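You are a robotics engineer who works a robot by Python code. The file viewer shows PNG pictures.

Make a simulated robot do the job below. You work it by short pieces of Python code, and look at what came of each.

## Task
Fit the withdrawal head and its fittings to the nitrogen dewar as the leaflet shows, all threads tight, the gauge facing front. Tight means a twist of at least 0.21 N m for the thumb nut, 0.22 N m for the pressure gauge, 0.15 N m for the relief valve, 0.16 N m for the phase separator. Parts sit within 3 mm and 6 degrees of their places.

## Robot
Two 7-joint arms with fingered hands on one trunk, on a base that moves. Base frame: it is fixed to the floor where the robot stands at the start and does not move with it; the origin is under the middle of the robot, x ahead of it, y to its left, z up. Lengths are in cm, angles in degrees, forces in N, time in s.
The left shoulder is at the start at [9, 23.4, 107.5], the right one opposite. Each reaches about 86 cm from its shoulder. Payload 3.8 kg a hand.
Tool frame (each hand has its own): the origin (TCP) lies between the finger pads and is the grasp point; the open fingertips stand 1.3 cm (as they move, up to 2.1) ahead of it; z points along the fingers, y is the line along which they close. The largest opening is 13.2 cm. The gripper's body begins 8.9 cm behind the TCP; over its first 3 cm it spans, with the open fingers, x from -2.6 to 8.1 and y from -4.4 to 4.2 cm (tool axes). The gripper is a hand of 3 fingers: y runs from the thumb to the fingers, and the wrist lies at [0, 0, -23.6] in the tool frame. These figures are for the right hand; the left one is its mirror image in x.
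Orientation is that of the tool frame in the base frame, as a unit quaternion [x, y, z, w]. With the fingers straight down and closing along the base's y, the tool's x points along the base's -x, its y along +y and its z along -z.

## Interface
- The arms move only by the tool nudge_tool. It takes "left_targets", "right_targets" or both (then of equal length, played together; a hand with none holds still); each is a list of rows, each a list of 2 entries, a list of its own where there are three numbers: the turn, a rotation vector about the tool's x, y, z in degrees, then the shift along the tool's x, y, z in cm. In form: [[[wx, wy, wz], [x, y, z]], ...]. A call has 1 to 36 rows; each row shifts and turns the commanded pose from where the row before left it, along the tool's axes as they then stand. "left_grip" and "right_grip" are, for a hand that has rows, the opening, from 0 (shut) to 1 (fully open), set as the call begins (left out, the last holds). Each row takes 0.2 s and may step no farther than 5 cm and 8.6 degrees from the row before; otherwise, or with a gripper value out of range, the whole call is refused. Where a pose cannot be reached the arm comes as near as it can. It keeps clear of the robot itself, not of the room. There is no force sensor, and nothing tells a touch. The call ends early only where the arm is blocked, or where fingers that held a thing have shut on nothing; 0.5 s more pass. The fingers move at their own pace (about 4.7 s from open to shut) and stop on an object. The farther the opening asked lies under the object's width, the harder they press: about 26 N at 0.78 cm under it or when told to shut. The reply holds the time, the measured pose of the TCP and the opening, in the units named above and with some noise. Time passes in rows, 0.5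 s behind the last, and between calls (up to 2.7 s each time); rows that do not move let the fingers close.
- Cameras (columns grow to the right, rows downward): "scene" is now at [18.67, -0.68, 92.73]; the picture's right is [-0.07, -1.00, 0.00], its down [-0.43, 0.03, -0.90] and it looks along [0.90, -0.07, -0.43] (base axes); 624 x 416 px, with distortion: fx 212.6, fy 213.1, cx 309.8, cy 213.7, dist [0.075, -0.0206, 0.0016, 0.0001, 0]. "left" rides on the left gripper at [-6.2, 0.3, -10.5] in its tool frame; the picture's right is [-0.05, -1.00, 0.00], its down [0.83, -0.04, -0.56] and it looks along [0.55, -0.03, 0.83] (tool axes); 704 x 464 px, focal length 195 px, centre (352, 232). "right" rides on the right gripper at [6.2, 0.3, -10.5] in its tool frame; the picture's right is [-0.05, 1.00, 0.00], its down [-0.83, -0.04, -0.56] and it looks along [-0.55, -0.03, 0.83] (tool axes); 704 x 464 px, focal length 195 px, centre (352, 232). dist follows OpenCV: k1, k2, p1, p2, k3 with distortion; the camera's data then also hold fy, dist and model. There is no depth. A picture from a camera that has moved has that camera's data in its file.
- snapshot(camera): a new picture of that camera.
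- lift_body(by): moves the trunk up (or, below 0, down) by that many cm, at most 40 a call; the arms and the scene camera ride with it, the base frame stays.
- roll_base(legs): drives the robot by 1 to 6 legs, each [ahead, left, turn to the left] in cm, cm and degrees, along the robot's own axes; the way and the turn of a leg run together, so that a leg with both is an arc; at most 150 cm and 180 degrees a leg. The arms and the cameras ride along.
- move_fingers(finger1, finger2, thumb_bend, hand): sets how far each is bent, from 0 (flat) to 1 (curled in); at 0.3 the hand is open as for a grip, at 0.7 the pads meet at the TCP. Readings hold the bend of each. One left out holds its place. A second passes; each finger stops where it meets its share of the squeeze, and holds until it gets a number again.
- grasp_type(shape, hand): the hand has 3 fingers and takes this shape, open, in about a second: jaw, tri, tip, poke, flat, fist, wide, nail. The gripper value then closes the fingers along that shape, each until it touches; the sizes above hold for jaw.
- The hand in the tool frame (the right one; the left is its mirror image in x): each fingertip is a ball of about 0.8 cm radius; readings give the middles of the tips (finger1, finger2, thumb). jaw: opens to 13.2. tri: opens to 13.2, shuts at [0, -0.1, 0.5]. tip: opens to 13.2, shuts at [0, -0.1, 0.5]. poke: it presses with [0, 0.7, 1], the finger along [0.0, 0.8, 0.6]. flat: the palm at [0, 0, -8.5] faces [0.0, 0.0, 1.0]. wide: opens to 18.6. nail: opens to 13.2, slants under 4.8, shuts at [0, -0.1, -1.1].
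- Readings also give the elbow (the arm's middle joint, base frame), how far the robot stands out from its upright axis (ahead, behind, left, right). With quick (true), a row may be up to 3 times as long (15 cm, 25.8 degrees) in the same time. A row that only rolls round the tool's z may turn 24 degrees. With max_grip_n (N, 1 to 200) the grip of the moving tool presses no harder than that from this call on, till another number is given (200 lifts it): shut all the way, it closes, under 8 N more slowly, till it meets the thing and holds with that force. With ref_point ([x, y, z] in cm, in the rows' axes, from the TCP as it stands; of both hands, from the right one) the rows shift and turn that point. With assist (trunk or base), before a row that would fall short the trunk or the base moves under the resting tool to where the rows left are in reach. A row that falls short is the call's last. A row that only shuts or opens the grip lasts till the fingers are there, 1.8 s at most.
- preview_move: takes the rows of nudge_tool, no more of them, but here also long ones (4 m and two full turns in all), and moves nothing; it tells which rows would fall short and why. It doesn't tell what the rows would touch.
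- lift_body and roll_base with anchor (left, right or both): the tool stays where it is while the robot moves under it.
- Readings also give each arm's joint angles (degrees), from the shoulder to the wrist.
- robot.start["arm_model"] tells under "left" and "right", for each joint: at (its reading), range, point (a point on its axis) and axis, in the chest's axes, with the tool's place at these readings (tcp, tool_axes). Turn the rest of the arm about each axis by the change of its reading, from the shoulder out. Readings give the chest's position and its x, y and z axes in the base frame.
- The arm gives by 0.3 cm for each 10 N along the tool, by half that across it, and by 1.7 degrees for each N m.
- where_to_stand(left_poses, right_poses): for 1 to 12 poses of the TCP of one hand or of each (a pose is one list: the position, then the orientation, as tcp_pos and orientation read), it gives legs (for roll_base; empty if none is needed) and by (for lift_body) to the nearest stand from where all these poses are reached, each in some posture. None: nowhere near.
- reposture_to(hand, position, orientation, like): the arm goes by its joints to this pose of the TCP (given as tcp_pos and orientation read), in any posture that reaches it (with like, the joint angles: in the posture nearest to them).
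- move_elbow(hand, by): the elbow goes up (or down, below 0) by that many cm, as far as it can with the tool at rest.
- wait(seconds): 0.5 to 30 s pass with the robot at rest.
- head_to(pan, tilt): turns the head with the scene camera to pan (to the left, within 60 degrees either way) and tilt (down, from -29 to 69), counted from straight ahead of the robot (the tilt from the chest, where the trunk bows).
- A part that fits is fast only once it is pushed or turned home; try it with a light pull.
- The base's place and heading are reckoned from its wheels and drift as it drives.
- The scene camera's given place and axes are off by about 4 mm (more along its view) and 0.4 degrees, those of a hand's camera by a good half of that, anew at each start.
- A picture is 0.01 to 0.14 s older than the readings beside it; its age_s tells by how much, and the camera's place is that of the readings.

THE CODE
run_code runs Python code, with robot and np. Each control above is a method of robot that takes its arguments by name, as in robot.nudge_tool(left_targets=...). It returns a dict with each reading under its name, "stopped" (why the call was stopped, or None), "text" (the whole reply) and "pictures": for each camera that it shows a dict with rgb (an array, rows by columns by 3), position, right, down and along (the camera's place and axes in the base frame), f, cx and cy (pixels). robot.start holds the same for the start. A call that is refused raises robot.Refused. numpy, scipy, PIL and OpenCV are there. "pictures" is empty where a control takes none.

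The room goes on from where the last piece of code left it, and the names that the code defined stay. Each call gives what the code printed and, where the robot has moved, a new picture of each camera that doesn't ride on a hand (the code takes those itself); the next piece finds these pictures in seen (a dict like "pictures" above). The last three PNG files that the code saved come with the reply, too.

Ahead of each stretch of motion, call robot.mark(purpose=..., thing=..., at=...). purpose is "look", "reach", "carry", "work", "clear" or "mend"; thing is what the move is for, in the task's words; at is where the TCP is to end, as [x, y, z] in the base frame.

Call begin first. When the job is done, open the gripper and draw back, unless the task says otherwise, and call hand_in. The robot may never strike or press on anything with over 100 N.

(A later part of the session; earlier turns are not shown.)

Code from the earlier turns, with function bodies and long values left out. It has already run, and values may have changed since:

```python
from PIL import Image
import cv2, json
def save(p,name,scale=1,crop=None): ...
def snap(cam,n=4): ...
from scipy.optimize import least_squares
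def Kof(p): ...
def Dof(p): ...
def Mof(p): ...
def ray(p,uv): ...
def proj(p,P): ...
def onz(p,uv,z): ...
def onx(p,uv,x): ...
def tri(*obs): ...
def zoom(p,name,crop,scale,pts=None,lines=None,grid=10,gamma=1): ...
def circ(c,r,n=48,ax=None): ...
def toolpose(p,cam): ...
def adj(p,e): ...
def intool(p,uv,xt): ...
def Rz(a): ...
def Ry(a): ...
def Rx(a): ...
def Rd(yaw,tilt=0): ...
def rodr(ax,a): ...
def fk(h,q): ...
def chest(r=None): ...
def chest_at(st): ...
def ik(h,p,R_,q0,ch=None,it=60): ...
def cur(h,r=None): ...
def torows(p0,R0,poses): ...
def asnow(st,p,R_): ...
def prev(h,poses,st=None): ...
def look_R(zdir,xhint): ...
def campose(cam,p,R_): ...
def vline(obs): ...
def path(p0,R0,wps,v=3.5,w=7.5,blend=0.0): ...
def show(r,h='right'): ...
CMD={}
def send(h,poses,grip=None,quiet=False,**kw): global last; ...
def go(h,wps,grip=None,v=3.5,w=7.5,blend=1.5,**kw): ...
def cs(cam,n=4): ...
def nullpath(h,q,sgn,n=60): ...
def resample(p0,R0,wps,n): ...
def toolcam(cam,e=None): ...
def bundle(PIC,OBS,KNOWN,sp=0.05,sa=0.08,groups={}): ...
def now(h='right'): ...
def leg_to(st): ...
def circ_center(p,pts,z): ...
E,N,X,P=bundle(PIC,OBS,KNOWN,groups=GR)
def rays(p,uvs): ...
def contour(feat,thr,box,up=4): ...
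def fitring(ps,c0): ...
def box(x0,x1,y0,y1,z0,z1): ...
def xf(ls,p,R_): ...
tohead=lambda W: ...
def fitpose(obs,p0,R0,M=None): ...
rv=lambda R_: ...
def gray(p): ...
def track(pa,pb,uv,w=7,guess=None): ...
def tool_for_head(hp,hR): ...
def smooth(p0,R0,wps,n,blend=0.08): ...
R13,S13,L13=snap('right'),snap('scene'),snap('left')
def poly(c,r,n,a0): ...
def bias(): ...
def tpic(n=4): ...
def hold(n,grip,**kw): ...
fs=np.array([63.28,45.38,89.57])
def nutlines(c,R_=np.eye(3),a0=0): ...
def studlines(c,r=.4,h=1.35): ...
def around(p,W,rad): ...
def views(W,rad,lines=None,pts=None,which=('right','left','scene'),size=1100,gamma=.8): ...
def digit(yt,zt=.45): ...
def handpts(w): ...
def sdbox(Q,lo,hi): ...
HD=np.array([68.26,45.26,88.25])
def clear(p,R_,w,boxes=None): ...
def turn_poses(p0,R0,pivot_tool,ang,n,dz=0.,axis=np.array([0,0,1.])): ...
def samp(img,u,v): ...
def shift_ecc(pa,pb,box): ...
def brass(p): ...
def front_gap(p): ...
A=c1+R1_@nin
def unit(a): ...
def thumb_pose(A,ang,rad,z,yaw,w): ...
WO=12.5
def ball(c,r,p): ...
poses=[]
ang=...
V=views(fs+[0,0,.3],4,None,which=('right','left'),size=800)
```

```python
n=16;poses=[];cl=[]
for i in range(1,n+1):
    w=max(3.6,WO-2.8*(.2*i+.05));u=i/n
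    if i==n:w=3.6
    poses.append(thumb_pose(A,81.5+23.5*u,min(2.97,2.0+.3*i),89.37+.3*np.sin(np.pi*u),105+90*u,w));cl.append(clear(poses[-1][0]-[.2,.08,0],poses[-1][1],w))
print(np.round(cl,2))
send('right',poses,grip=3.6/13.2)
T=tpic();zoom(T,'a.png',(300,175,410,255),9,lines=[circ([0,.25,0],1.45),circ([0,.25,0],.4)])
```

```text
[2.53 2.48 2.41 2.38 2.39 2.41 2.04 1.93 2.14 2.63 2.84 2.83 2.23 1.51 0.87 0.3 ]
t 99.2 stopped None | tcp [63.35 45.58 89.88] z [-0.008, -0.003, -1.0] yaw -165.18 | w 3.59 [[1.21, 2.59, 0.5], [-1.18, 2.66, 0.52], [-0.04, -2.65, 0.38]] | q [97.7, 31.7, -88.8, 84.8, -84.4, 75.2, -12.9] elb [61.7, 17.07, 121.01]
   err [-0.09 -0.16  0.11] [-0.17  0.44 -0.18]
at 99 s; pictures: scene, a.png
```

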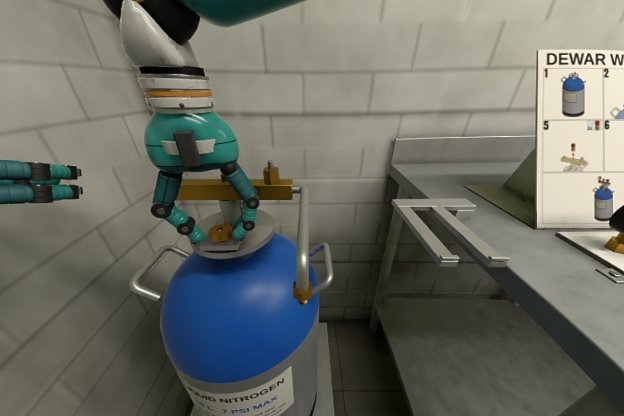

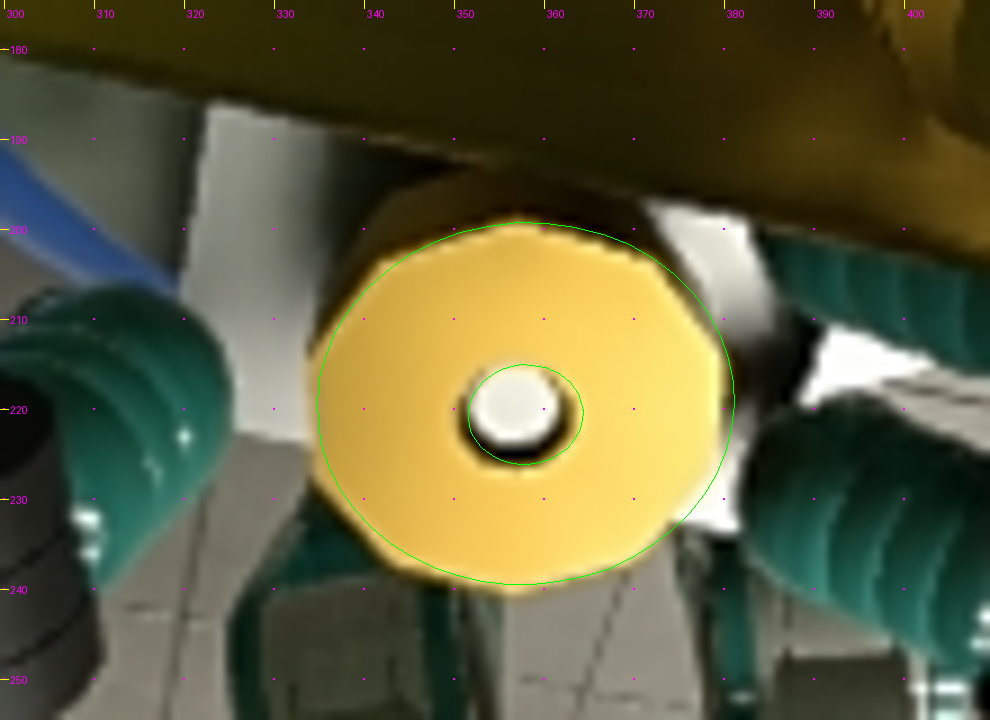

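```python
from scipy.optimize import minimize
def fitpoly(p,c0,R0,n,zax=None,skip=()):
    """top face polygon in the frame of p; returns centre, radius, phase of a corner"""
    a=np.log(np.asarray(p['rgb'],'float32')+20);a=cv2.GaussianBlur(a,(0,0),.6)
    u=np.linspace(.12,.88,7)[:,None,None]
    def score(x):
        out=[]
        for dr in (-.06,.06):
            Pq=poly([x[0],x[1],c0[2]],x[2]+dr,n,x[3]*100);uv=proj(p,(Pq[:-1]*(1-u)+Pq[1:]*u).reshape(-1,3))
            out.append(np.array([samp(a[...,k],uv[:,0],uv[:,1])[0] for k in range(3)]))
        return -np.sqrt(np.linalg.norm(out[0]-out[1],axis=0)+.02).mean()
    best=min((minimize(score,x0:=np.array([c0[0],c0[1],R0,ph/100]),method='Nelder-Mead',options=dict(initial_simplex=np.r_[[x0],x0+.05*np.eye(4)],xatol=1e-3,fatol=1e-5)) for ph in np.arange(0,360/n,360/n/4)),key=lambda s:s.fun)
    return best.x[:2],round(best.x[2],3),round((best.x[3]*100)%(360/n),1),round(-best.fun,3)
print(fitpoly(T,[0,.18,0],1.46,10))
hold(1,0,max_grip_n=16)
T=tpic();print(fitpoly(T,[0,.2,0],1.46,10))
piv=np.array([0,.22,0])
send('right',turn_poses(*CMD['right'],piv,-16,2))
T=tpic();print(fitpoly(T,[0,.2,0],1.46,10));zoom(T,'a.png',(300,175,410,255),8)
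```

```text
(array([-0.03,  0.18]), np.float64(1.518), np.float64(1.2), np.float64(1.033))
t 100.5 stopped None | tcp [63.34 45.64 89.83] z [-0.007, -0.005, -1.0] yaw -165.41 | w 1.95 [[1.26, 1.77, 0.5], [-1.19, 1.85, 0.52], [0.02, -1.79, 0.41]] | q [97.7, 31.6, -88.9, 84.7, -84.5, 75.1, -12.7] elb [61.7, 17.07, 121.01]
   err [-0.1  -0.1   0.06] [-0.29  0.42 -0.41]
(array([-0.12,  0.19]), np.float64(1.546), np.float64(2.9), np.float64(1.206))
t 101.7 stopped None | tcp [63.24 45.77 89.76] z [-0.01, -0.004, -1.0] yaw -180.92 | w 1.95 [[1.26, 1.77, 0.5], [-1.19, 1.85, 0.52], [0.02, -1.79, 0.41]] | q [97.9, 31.6, -89.1, 84.5, -84.2, 75.0, 2.6] elb [61.59, 17.01, 121.06]
   err [-0.26  0.02 -0.01] [-0.22  0.57  0.08]
(array([-0.11,  0.24]), np.float64(1.52), np.float64(0.9), np.float64(0.98))
at 102 s; pictures: scene, a.png
```

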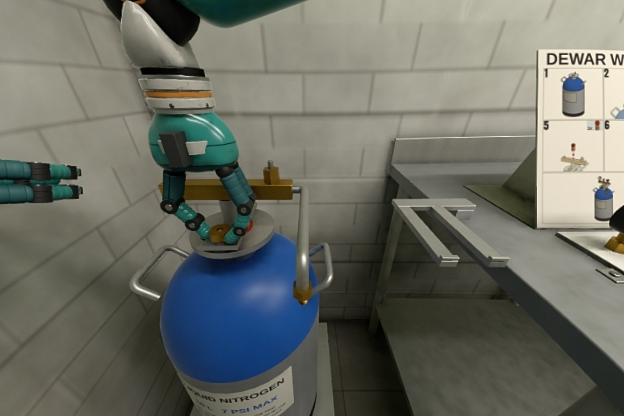

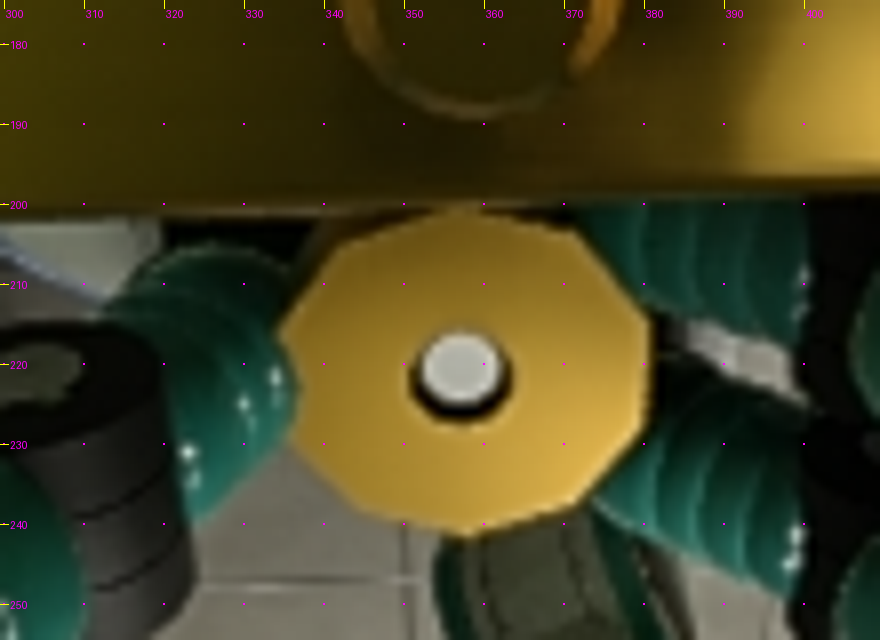

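```python
send('right',turn_poses(*CMD['right'],piv,-29,4))
T=tpic();print(fitpoly(T,[0,.2,0],1.46,10));zoom(T,'a.png',(300,175,410,255),8)
print(front_gap(cs('left')))
```

```text
t 102.9 stopped None | tcp [63.5  45.62 89.79] z [-0.008, 0.002, -1.0] yaw -210.16 | w 1.9 [[1.26, 1.77, 0.5], [-1.19, 1.85, 0.52], [0.02, -1.79, 0.41]] | q [98.2, 31.9, -89.7, 84.7, -83.9, 74.2, 31.7] elb [61.41, 16.85, 121.11]
   err [-0.11 -0.1   0.02] [ 0.12  0.44 -0.16]
(array([-0.1 ,  0.25]), np.float64(1.511), np.float64(34.1), np.float64(0.882))
(array([-1.02, -0.29]), array([67.9, 69. , 71.2, 68.8]), np.float64(69.22500000000014))
at 103 s; pictures: scene, a.png
```

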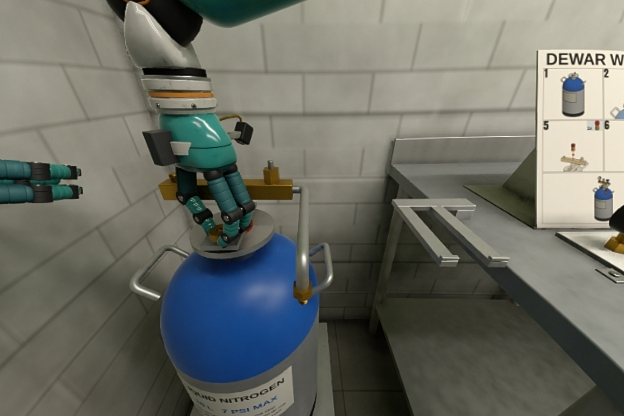

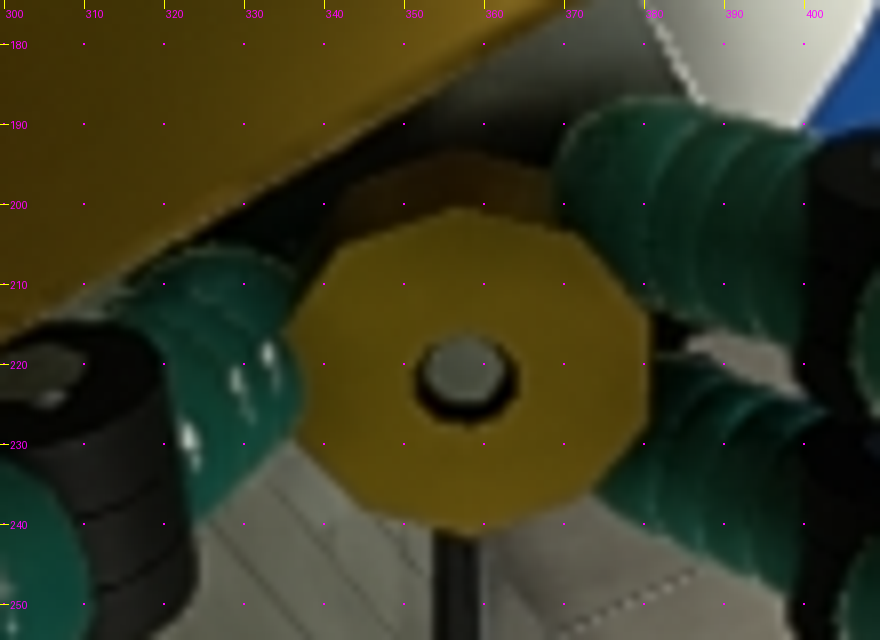

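```python
def relrot(pa,pb):
    ga,gb=[cv2.normalize(np.log(gray(p)+10),None,0,255,cv2.NORM_MINMAX).astype('uint8') for p in (pa,pb)]
    hp_=lambda g:np.clip(128+4*(cv2.GaussianBlur(g.astype('float32'),(0,0),.8)-cv2.GaussianBlur(g.astype('float32'),(0,0),5)),0,255).astype('uint8')
    m=np.ones(ga.shape,bool)
    for p in (pa,pb):
        a=np.asarray(p['rgb'],float);m&=((a.max(2)-a.min(2))/(a.max(2)+1)<.27)&(a.mean(2)>28)
    m=cv2.erode(cv2.morphologyEx(m.astype('uint8'),cv2.MORPH_CLOSE,np.ones((5,5))),np.ones((17,17)))
    ga,gb=hp_(ga),hp_(gb);f0=cv2.goodFeaturesToTrack(ga,400,.03,6,mask=m,blockSize=7)
    f1,st,er=cv2.calcOpticalFlowPyrLK(ga,gb,f0,None,winSize=(15,15),maxLevel=1,criteria=(3,50,1e-3));ok=st[:,0]>0;f0,f1=f0[ok,0],f1[ok,0]
    o,d=rays(pa,f0);ts=np.array([(2-o[2])/d[:,2],(79-o[1])/d[:,1],(110-o[0])/d[:,0]]);ts[ts<0]=300;t=ts.min(0)
    tt=(84.8-o[2])/d[:,2];Q=o+d*tt[:,None];k=(tt>0)&(Q[:,1]<5)&(Q[:,0]>41)&(tt<t);t[k]=tt[k]
    tt=(87.5-o[2])/d[:,2];Q=o+d*tt[:,None];k=(tt>0)&(np.linalg.norm(Q[:,:2]-HD[:2],axis=1)<7);t[k]=tt[k]
    W=o+d*t[:,None];M=Mof(pa)
    f=lambda x:np.r_[(proj(adj(pa,np.r_[M.T@x[:3],M.T@x[3:]]),W)-f1).ravel(),x[:3]]
    s=least_squares(f,np.zeros(6),loss='soft_l1',f_scale=.15);s=least_squares(f,s.x,loss='cauchy',f_scale=.15)
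    return s.x[:3].round(3),s.x[3:].round(3).tolist(),len(W),round(np.median(np.abs(s.fun)),3)
def release(w=3.4,n=1):
    pa=cs('right',3);hold(n,w/13.2,quiet=True);pb=cs('right',3);r=relrot(pa,pb);print('spring-back',r,'twist ~',round(-r[1][2]/1.7,2));return pb
release()
T=tpic();print(fitpoly(T,[0,.2,0],1.46,10))
send('right',turn_poses(*CMD['right'],piv,40,2),quick=True,quiet=True)
T=tpic();print(fitpoly(T,[0,.2,0],1.46,10))
hold(1,0,quiet=True)
send('right',turn_poses(*CMD['right'],piv,-20,3))
T=tpic();print(fitpoly(T,[0,.2,0],1.46,10));zoom(T,'a.png',(300,175,410,255),8)
```

```text
spring-back (array([ 0.01, -0.  ,  0.09]), [0.1, -0.128, 0.017], 19, np.float64(0.138)) twist ~ -0.01
(array([-0.06,  0.24]), np.float64(1.477), np.float64(1.2), np.float64(0.812))
(array([-0.12,  0.21]), np.float64(1.527), np.float64(2.3), np.float64(0.997))
t 108.4 stopped None | tcp [63.46 45.63 89.76] z [-0.006, 0.001, -1.0] yaw -189.98 | w 1.99 [[1.16, 1.78, 0.51], [-1.26, 1.88, 0.53], [0.05, -1.8, 0.42]] | q [98.0, 31.6, -89.7, 84.4, -83.9, 74.3, 11.5] elb [61.68, 17.06, 121.12]
   err [-0.08 -0.12 -0.01] [0.03 0.34 0.02]
(array([-0.14,  0.25]), np.float64(1.515), np.float64(5.7), np.float64(0.901))
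at 108 s; pictures: scene, a.png
```

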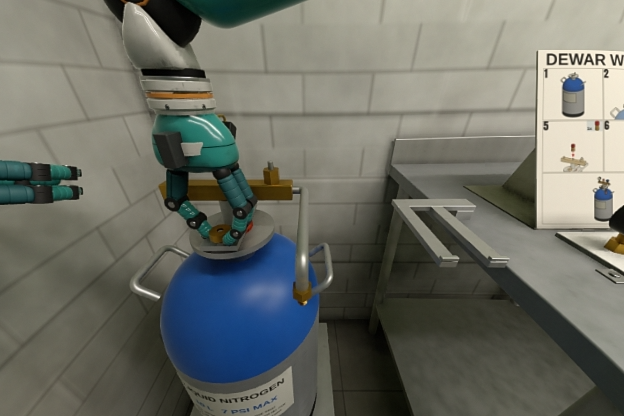

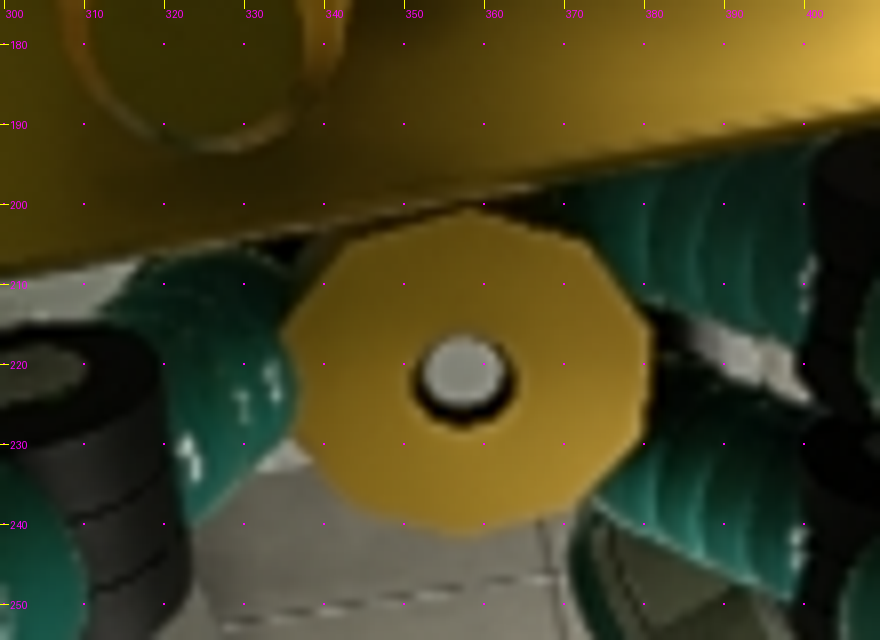

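```python
def rect(T,c=(0,.22,0),h=2.6,n=400):
    g=np.linspace(-h,h,n);Yy,Xx=np.meshgrid(g,-g);uv=proj(T,np.c_[Xx.ravel()+c[0],Yy.ravel()+c[1],np.full(n*n,c[2])]).astype('float32')
    im=cv2.remap(np.asarray(T['rgb'],'float32'),uv[:,0].reshape(n,n),uv[:,1].reshape(n,n),cv2.INTER_CUBIC);im=(255*(np.clip(im,0,255)/255)**.7).astype('uint8')
    im[::4,n//2]=(0,255,0);im[n//2,::4]=(0,255,0);return im
def strip(ims,name='a.png'): Image.fromarray(np.hstack(ims)).save(name)
ims=[rect(T)]
send('right',turn_poses(*CMD['right'],piv,-21,3))
ims.append(rect(tpic()))
pb=release();ims.append(rect(tpic()));strip(ims)
save(pb,'b.png',1.5)
```

```text
t 109.4 stopped None | tcp [63.57 45.68 89.76] z [-0.008, 0.0, -1.0] yaw -211.1 | w 1.92 [[1.16, 1.78, 0.51], [-1.26, 1.88, 0.53], [0.05, -1.8, 0.42]] | q [98.3, 31.8, -90.1, 84.4, -83.5, 73.9, 32.3] elb [61.58, 16.67, 121.38]
   err [-0.04 -0.04 -0.01] [ 0.01  0.47 -0.1 ]
spring-back (array([-0.01,  0.05, -0.01]), [-0.033, 0.04, 0.015], 20, np.float64(0.072)) twist ~ -0.01
at 111 s; pictures: scene, a.png, b.png
```

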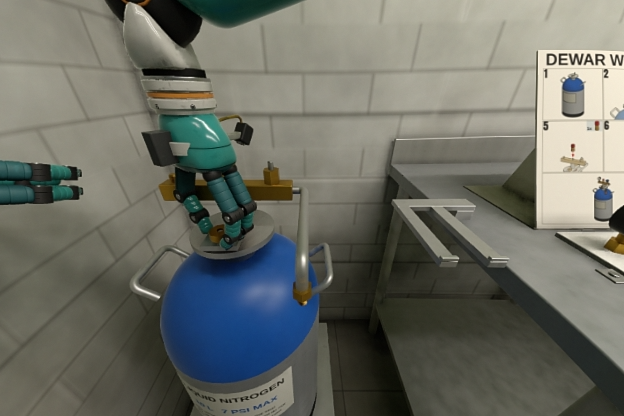

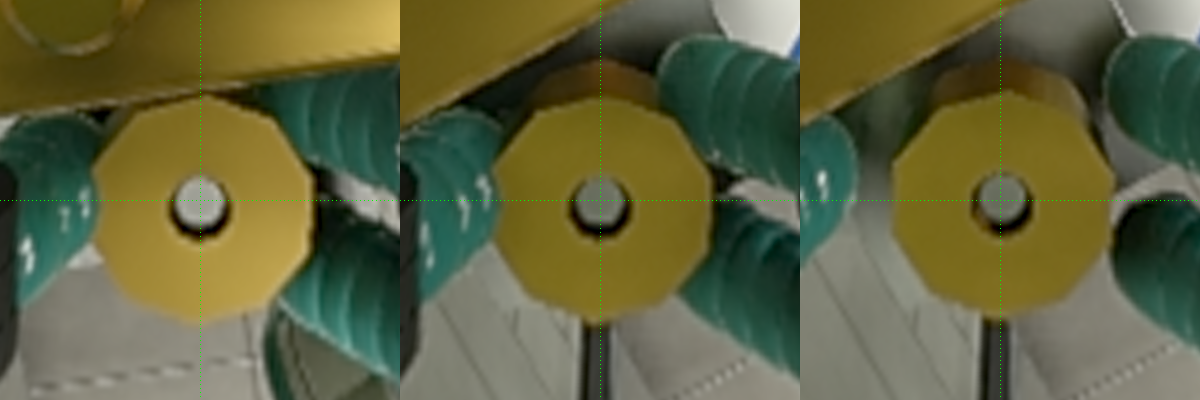

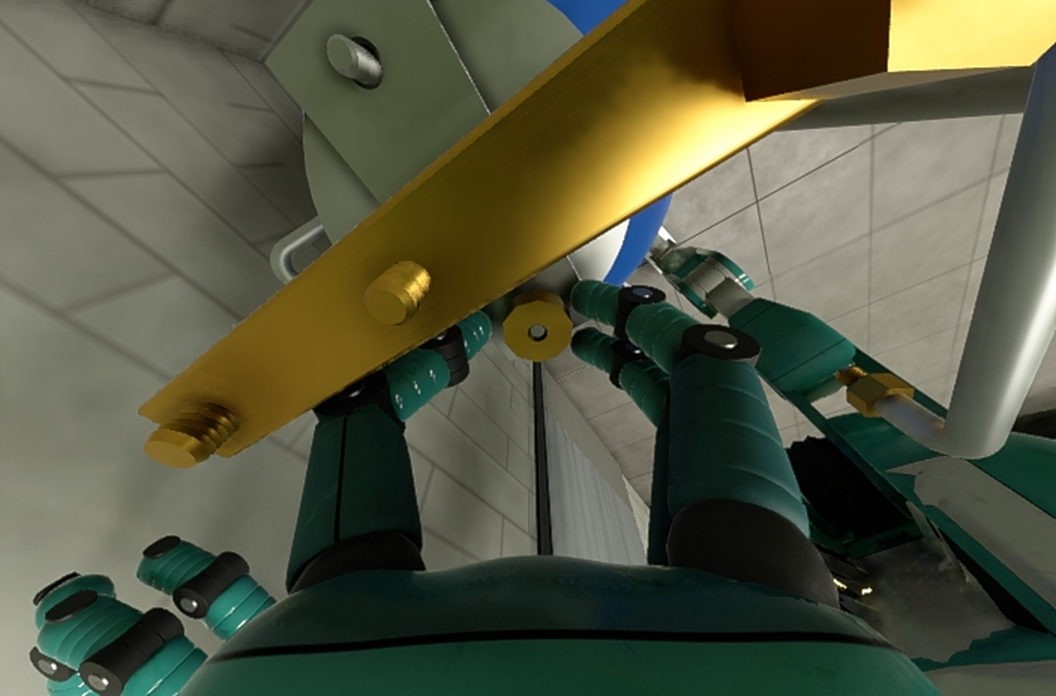

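```python
def phase(T,c=(-.1,.24,0),R0=1.46,n=10,dr=.28):
    a=np.log(np.asarray(T['rgb'],'float32')+10);c=np.array(c,float);th=np.radians(np.arange(0,360,2.));rr=np.linspace(R0-dr,R0+dr,25)
    a=np.asarray(T['rgb'],'float32')
    for it in range(2):
        W=c+np.stack([np.outer(np.cos(th),rr),np.outer(np.sin(th),rr),np.zeros((len(th),len(rr)))],-1);uv=proj(T,W.reshape(-1,3)).reshape(len(th),len(rr),2).astype('float32')
        I=cv2.remap(a,uv[...,0],uv[...,1],cv2.INTER_LINEAR);i0,i1=I[:,:3].mean(1),I[:,-3:].mean(1);d=i0-i1;cn=np.linalg.norm(d,axis=1)
        fr=np.clip(((I-i1[:,None])*d[:,None]).sum(2)/(cn**2+1e-6)[:,None],0,1);rb=rr[0]+fr.mean(1)*2*dr;w=np.clip(cn/40,0,1)
        Bm=np.c_[np.ones_like(th),np.cos(th),np.sin(th),np.cos(n*th),np.sin(n*th)]
        s=least_squares(lambda x:w*(Bm@x-rb),[R0,0,0,0,0],loss='cauchy',f_scale=.02);c[:2]+=s.x[1:3]
    ph=np.degrees(np.arctan2(s.x[4],s.x[3]))/n
    return round(ph,1),c[:2].round(2),round(s.x[0],2),round(np.hypot(*s.x[3:]),3)
print(phase(T),phase(tpic()))
yaw_now=lambda:(np.degrees(np.arctan2(CMD['right'][1][1,1],CMD['right'][1][0,1]))-90)%360
ims=[]
for k in range(2):
    send('right',turn_poses(*CMD['right'],piv,195-yaw_now(),2),quick=True,quiet=True)
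    hold(1,0,quiet=True);Ta=tpic(3);p0=phase(Ta)
    send('right',turn_poses(*CMD['right'],piv,-44,4),quick=True)
    Tb=tpic(3);p1=phase(Tb);ims+=[rect(Ta,n=350),rect(Tb,n=350)];print(p0,p1)
    release()
    if abs((p1[0]-p0[0]+18)%36-18)>4: break
strip(ims);q=cs('left');print(front_gap(q));zoom(q,'b.png',(0,40,130,130),8,gamma=.7)
```

```text
(np.float64(3.7), array([-0.12,  0.24]), np.float64(1.46), np.float64(0.019)) (np.float64(2.2), array([-0.06,  0.26]), np.float64(1.45), np.float64(0.029))
t 114.7 stopped None | tcp [63.46 45.61 89.66] z [-0.003, -0.003, -1.0] yaw -209.32 | w 2.0 [[1.23, 1.7, 0.48], [-1.11, 1.89, 0.45], [0.0, -1.83, 0.43]] | q [97.7, 31.6, -89.2, 84.5, -84.6, 74.8, 31.1] elb [61.15, 16.76, 121.0]
   err [-0.15 -0.11 -0.11] [-0.19  0.17 -0.32]
(np.float64(14.0), array([-0.16,  0.15]), np.float64(1.48), np.float64(0.028)) (np.float64(11.8), array([-0.15,  0.19]), np.float64(1.46), np.float64(0.021))
spring-back (array([-0.01,  0.1 ,  0.12]), [0.144, -0.16, 0.181], 24, np.float64(0.108)) twist ~ -0.11
t 119.3 stopped None | tcp [63.44 45.64 89.75] z [-0.006, -0.0, -1.0] yaw -209.29 | w 1.97 [[1.09, 1.74, 0.51], [-1.23, 1.99, 0.59], [-0.01, -1.78, 0.42]] | q [97.7, 31.7, -89.1, 84.4, -84.3, 74.7, 30.6] elb [61.29, 16.74, 121.19]
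   err [-0.17 -0.08 -0.02] [-0.02  0.36 -0.29]
(np.float64(-15.3), array([-0.1,  0.2]), np.float64(1.47), np.float64(0.032)) (np.float64(-15.9), array([-0.09,  0.25]), np.float64(1.45), np.float64(0.022))
spring-back (array([0.  , 0.01, 0.  ]), [0.026, -0.021, 0.127], 20, np.float64(0.045)) twist ~ -0.07
(array([-1.5 , -1.22]), array([68.3, 70.5, 68.7, 68.8]), np.float64(69.07500000000013))
at 121 s; pictures: scene, a.png, b.png
```

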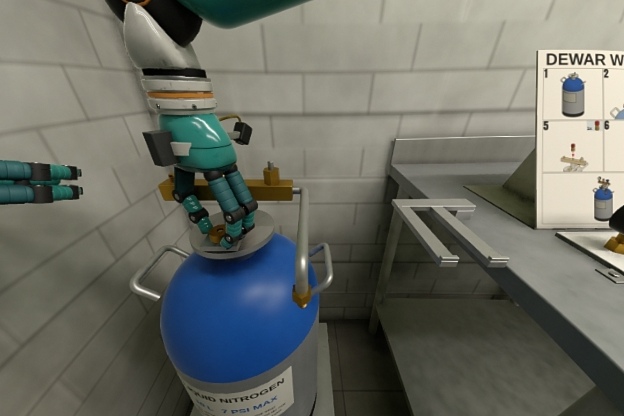

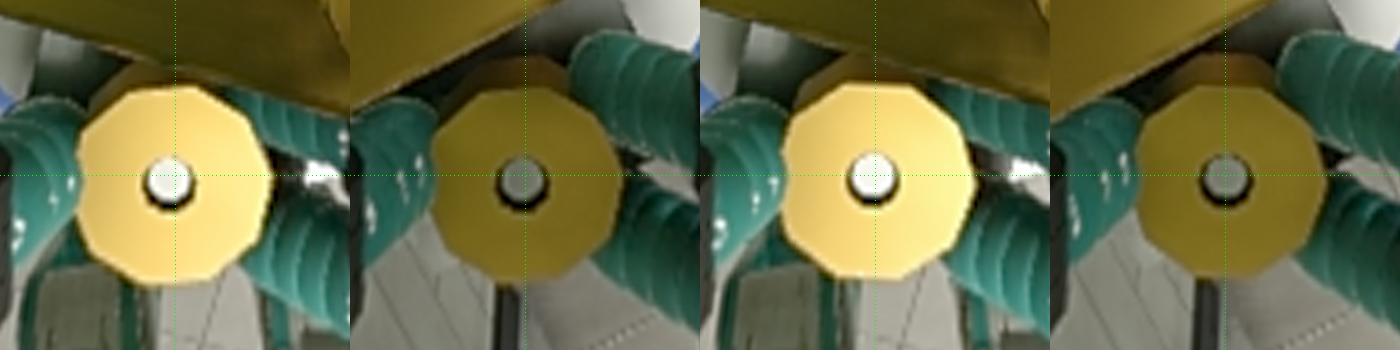

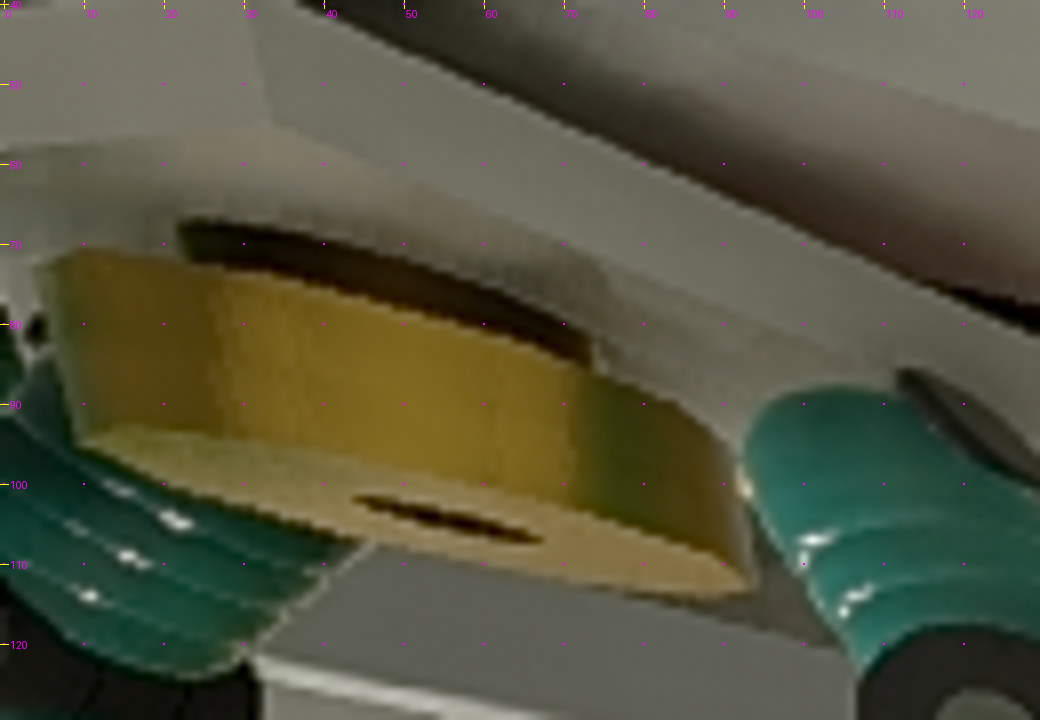

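```python
s=cs('scene');q=cs('left')
for nme,uv in dict(spout=(302,296),handle=(152,297),fork=(450,262),bar_r=(291,190),stem=(270,168),dome=(290,370)).items(): print('S',nme,(track(S13,s,uv)-uv).round(2))
for nme,uv in dict(plateF=(33,50),plateB=(228,128),bstud=(200,140),studG=(222,203),handle=(335,15),splash=(199,178),neck=(183,58),barend=(246,165)).items(): print('L',nme,(track(L13,q,uv,w=6)-uv).round(2))
zoom(q,'a.png',(0,20,290,230),5);zoom(L13,'b.png',(0,20,290,230),5)
```

```text
S spout [-0.85  2.99]
S handle [-0.   -0.06]
S fork [-2.26  7.75]
S bar_r [-0.03  0.25]
S stem [0.04 0.01]
S dome [-0.08 -0.12]
L plateF [ 0.67 -1.14]
L plateB [-0.15  1.51]
L bstud [0.24 0.24]
L studG [-1.22  0.44]
L handle [0.19 0.15]
L splash [-6.    9.25]
L neck [ 0.53 -0.08]
L barend [-0.52  0.47]
at 121 s; pictures: a.png, b.png
```

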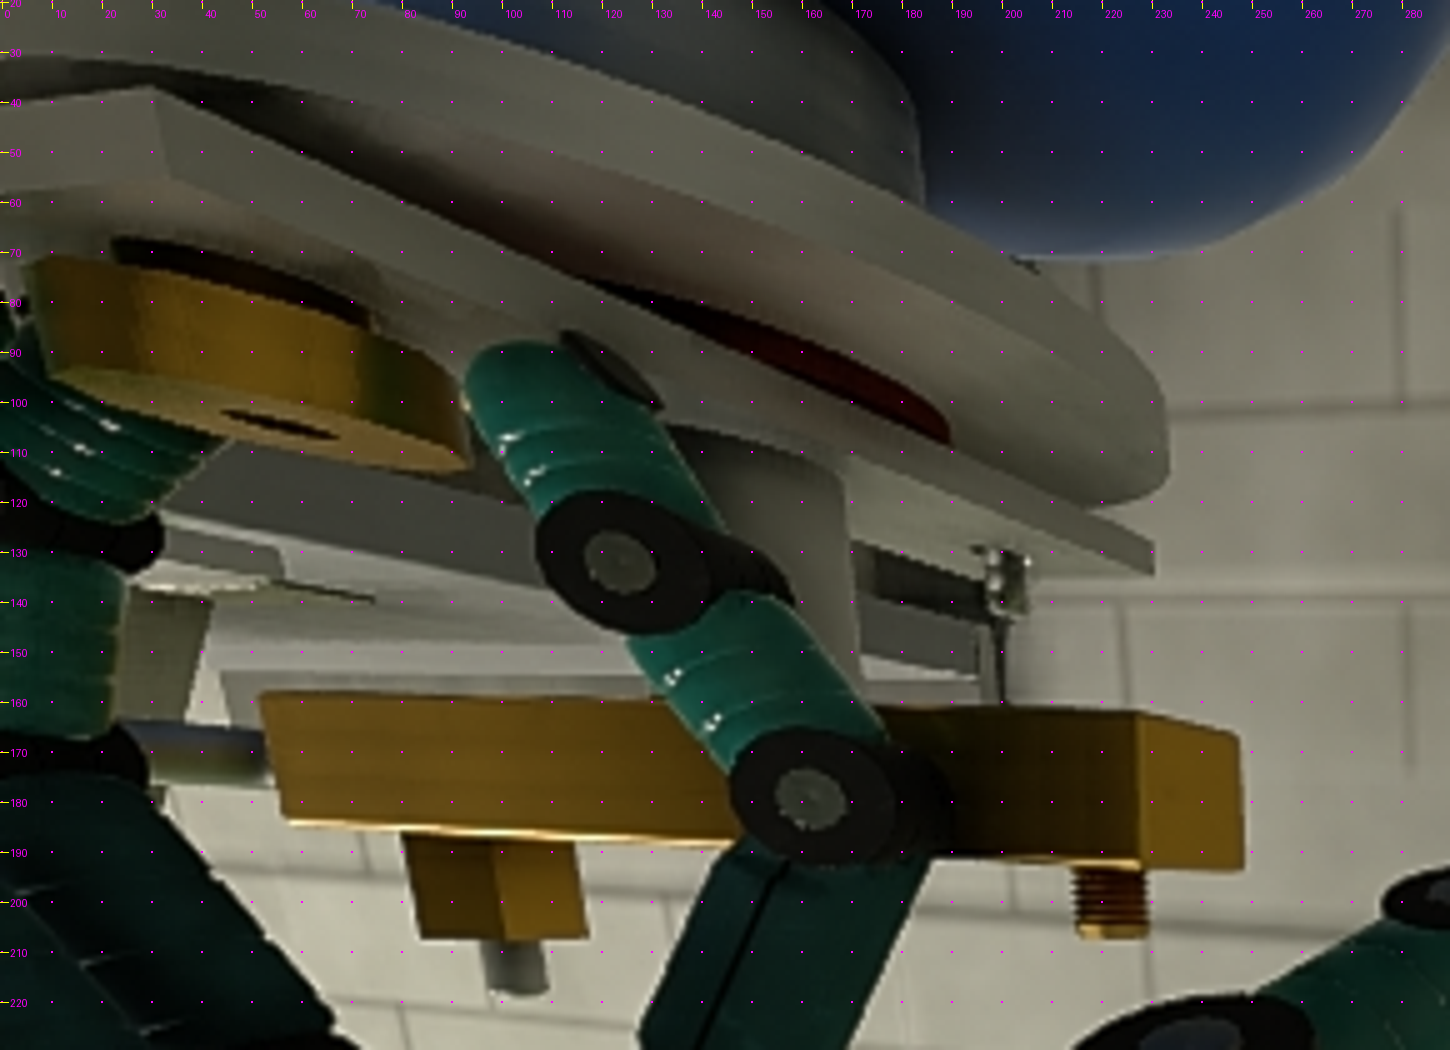

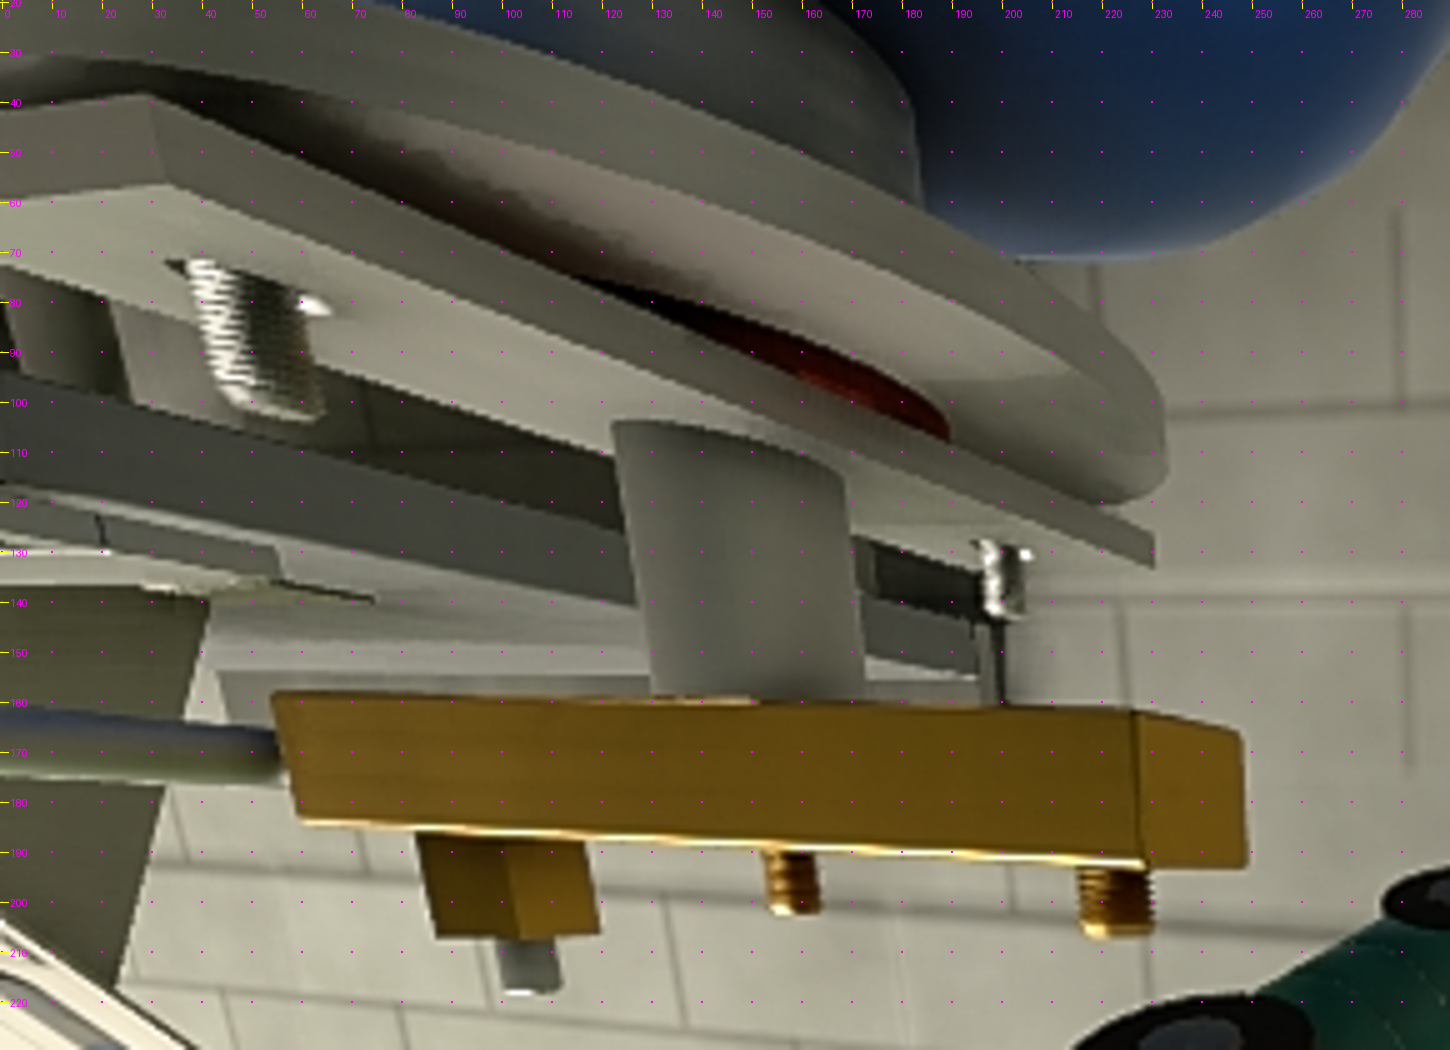

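```python
ph=phase(adj(R13,E['right']),(51.96,-37.32,87.3));print(ph)
n1=np.array([ph[1][0],ph[1][1],87.3])
y1=ph[0]+36*round((100-ph[0])/36);print('yaw',y1)   # a corner along tool x, flats toward the pads
robot.mark(purpose='reach',thing='second thumb nut',at=n1.round(1).tolist())
c1,R1_=CMD['right']
OFFT=np.array([.27,.05,0])
gp=n1+OFFT-Rd(y1)@[0,.25,0]
go('right',[(c1+[-.6,0,3],Rd(155)),(c1+[-2,0,12],Rd(155)),([58,32,104],Rd(148)),([52.5,-28,101],Rd(y1+5)),(gp+[0,0,9],Rd(y1)),(gp+[0,0,2.5],Rd(y1))],grip=0.3,v=4.5,blend=1.2)
```

```text
(np.float64(-0.2), array([ 51.92, -37.26]), np.float64(1.44), np.float64(0.022))
yaw 107.8
t 126.2 stopped None | tcp [ 52.18 -37.26  90.03] z [-0.004, 0.001, -1.0] yaw -252.18 | w 3.93 [[1.26, 2.78, 0.48], [-1.18, 2.81, 0.59], [-0.01, -2.92, 0.34]] | q [97.0, 132.8, -131.5, 77.8, -64.2, 61.4, -46.0] elb [29.89, -22.31, 126.76]
   err [-0.25 -0.13  0.23] [0.04 0.25 0.02]
at 126 s; pictures: scene
```

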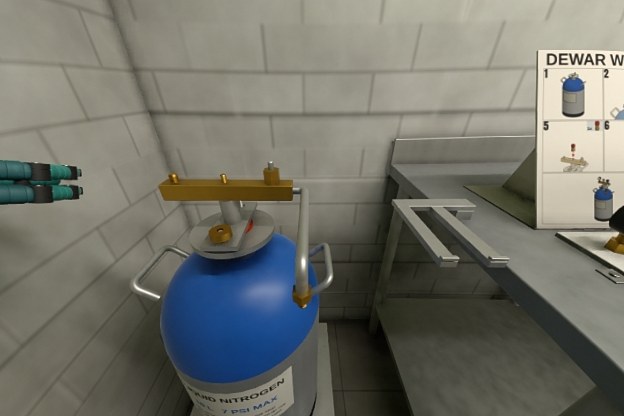

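```python
t_,Q_=now();print(t_,CMD['right'][0])
T=tpic();h=t_[2]-87.28
ph=phase(T,(0,.25,h));print(ph,h);strip([rect(T,(0,.25,h))])
```

```text
[ 52.15 -37.39  89.9 ] [ 52.43 -37.13  89.8 ]
(np.float64(0.6), array([-0.01,  0.27]), np.float64(1.44), np.float64(0.025)) 2.6163323026999876
at 126 s; pictures: a.png
```

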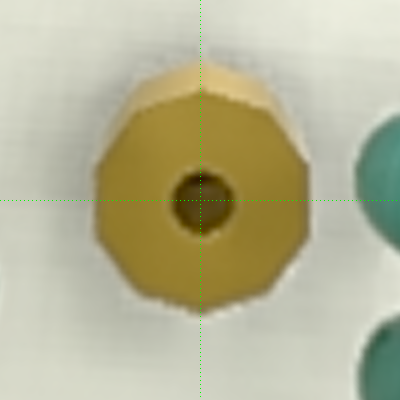

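```python
c1,R1_=CMD['right']
send('right',[(c1+[0,0,-z],R1_) for z in (1.1,2.1,2.6)],grip=0.265,quiet=True)
hold(1,0,max_grip_n=13)
print(phase(tpic(),(0,.25,0)))
robot.mark(purpose='carry',thing='second thumb nut',at=[73.2,45.1,90.3])
OFFD=np.array([.22,.09,0]);bs=np.array([73.25,45.08,89.6])
c1,R1_=CMD['right'];Rb=Rd(204);tb=bs+OFFD-Rb@[0,.25,0]
go('right',[(c1+[0,0,9],R1_),([53,-26,102],Rd(118)),([71,37,105],Rd(192)),([tb[0]+.3,tb[1],102],Rb),([tb[0],tb[1],92.2],Rb)],v=4.5,blend=1.3)
```

```text
t 128.5 stopped None | tcp [ 52.1  -37.21  87.3 ] z [-0.006, -0.001, -1.0] yaw -252.18 | w 2.19 [[1.35, 1.85, 0.53], [-1.26, 1.96, 0.57], [-0.05, -1.75, 0.48]] | q [99.6, 130.3, -139.0, 76.6, -61.5, 56.5, -47.2] elb [31.26, -22.37, 126.34]
   err [-0.33 -0.08  0.1 ] [-0.05  0.32  0.02]
(np.float64(-2.8), array([-0.11,  0.28]), np.float64(1.44), np.float64(0.032))
t 134.0 stopped None | tcp [73.16 45.34 92.24] z [-0.007, 0.003, -1.0] yaw -155.88 | w 2.13 [[1.35, 1.85, 0.53], [-1.26, 1.96, 0.57], [-0.05, -1.75, 0.48]] | q [95.2, 28.4, -81.1, 60.9, -85.3, 82.8, -42.7] elb [60.86, 18.08, 119.52]
   err [-0.21 -0.06  0.04] [0.15 0.38 0.13]
at 134 s; pictures: scene
```

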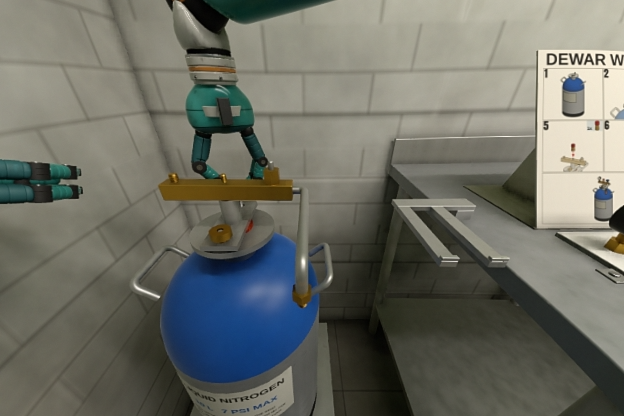

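```python
t_,Q_=now();print(t_,CMD['right'][0])
ph=phase(tpic(),(0,.25,0));print(ph);nin=np.r_[ph[1],0];print(t_+Q_@nin)
V=views(bs+[0,0,1.0],3.5,nutlines(t_+Q_@nin,Rz(204))+studlines(bs),size=1000)
```

```text
[73.39 45.27 92.19] [73.37 45.4  92.2 ]
(np.float64(-3.4), array([-0.1 ,  0.28]), np.float64(1.46), np.float64(0.029))
[73.41 44.98 92.19]
at 134 s; pictures: a.png, b.png, c.png
```

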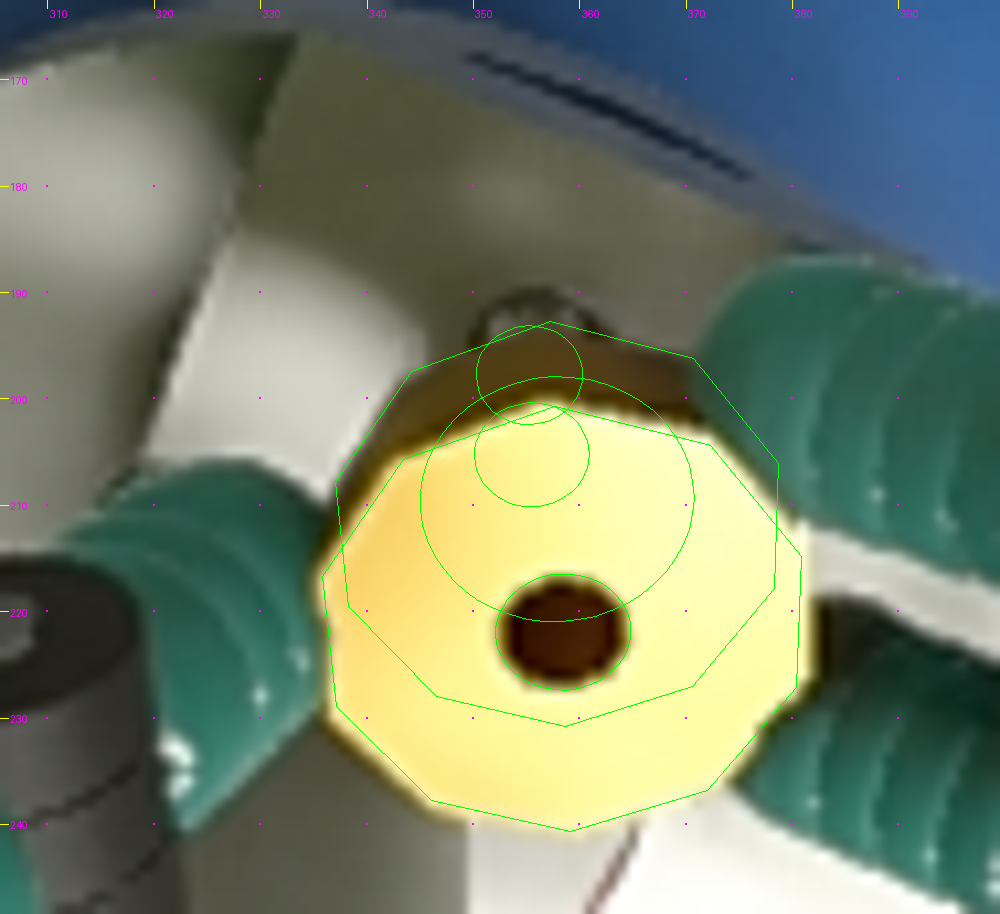

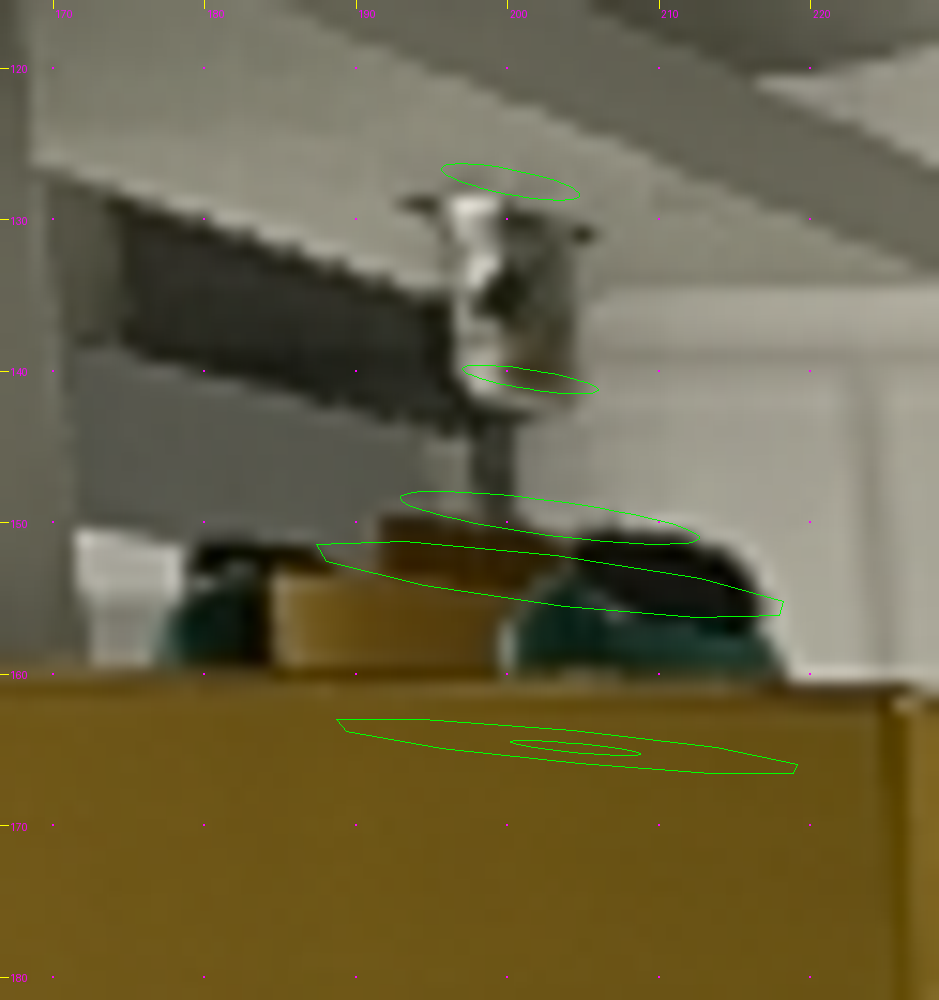

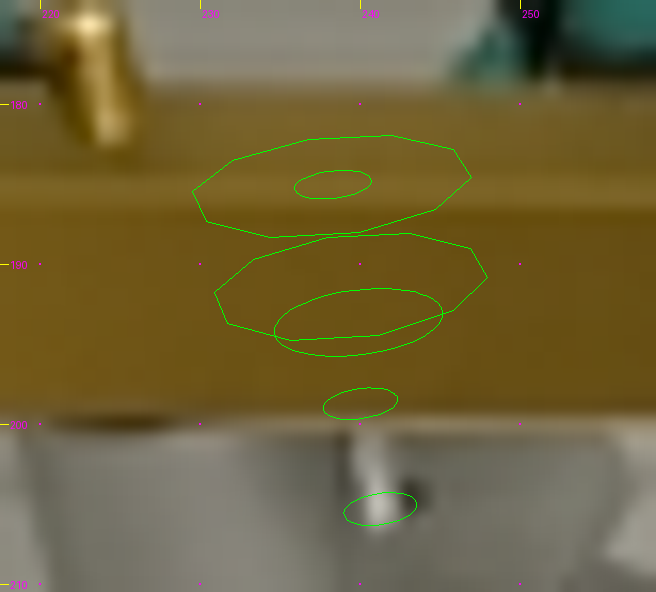

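```python
c1,R1_=CMD['right'];c1=c1+[0,.11,0]
send('right',[(c1+[0,0,-z],R1_) for z in (.5,.95,1.4)])
ez=cur('right')[0][2]-CMD['right'][0][2];ph2=phase(tpic(),(0,.25,0));print(ez,ph2)
if ez<.2:
    send('right',[(c1+[0,0,-z],R1_) for z in (1.8,2.1)])
t_,Q_=now();print(t_-CMD['right'][0])
V=views(bs+[0,0,.5],3.5,None,size=800,which=('right','left'))
```

```text
t 134.9 stopped None | tcp [73.36 45.56 90.85] z [-0.004, 0.001, -1.0] yaw -155.76 | w 2.13 [[1.35, 1.85, 0.53], [-1.26, 1.96, 0.57], [-0.05, -1.75, 0.48]] | q [94.1, 27.6, -81.6, 60.2, -86.0, 81.7, -42.9] elb [61.01, 18.11, 118.79]
   err [-0.01  0.05  0.05] [0.06 0.25 0.24]
0.04999999999998295 (np.float64(-2.3), array([-0.1 ,  0.29]), np.float64(1.45), np.float64(0.029))
t 135.6 stopped None | tcp [73.19 45.38 90.26] z [-0.004, 0.001, -1.0] yaw -155.76 | w 2.13 [[1.21, 1.84, 0.54], [-1.18, 1.92, 0.47], [-0.02, -1.91, 0.48]] | q [93.7, 27.3, -81.8, 59.8, -86.3, 81.2, -43.1] elb [60.89, 18.39, 118.54]
   err [-0.18 -0.13  0.16] [0.06 0.25 0.24]
[ 0.02 -0.05  0.12]
at 136 s; pictures: scene, a.png, b.png
```

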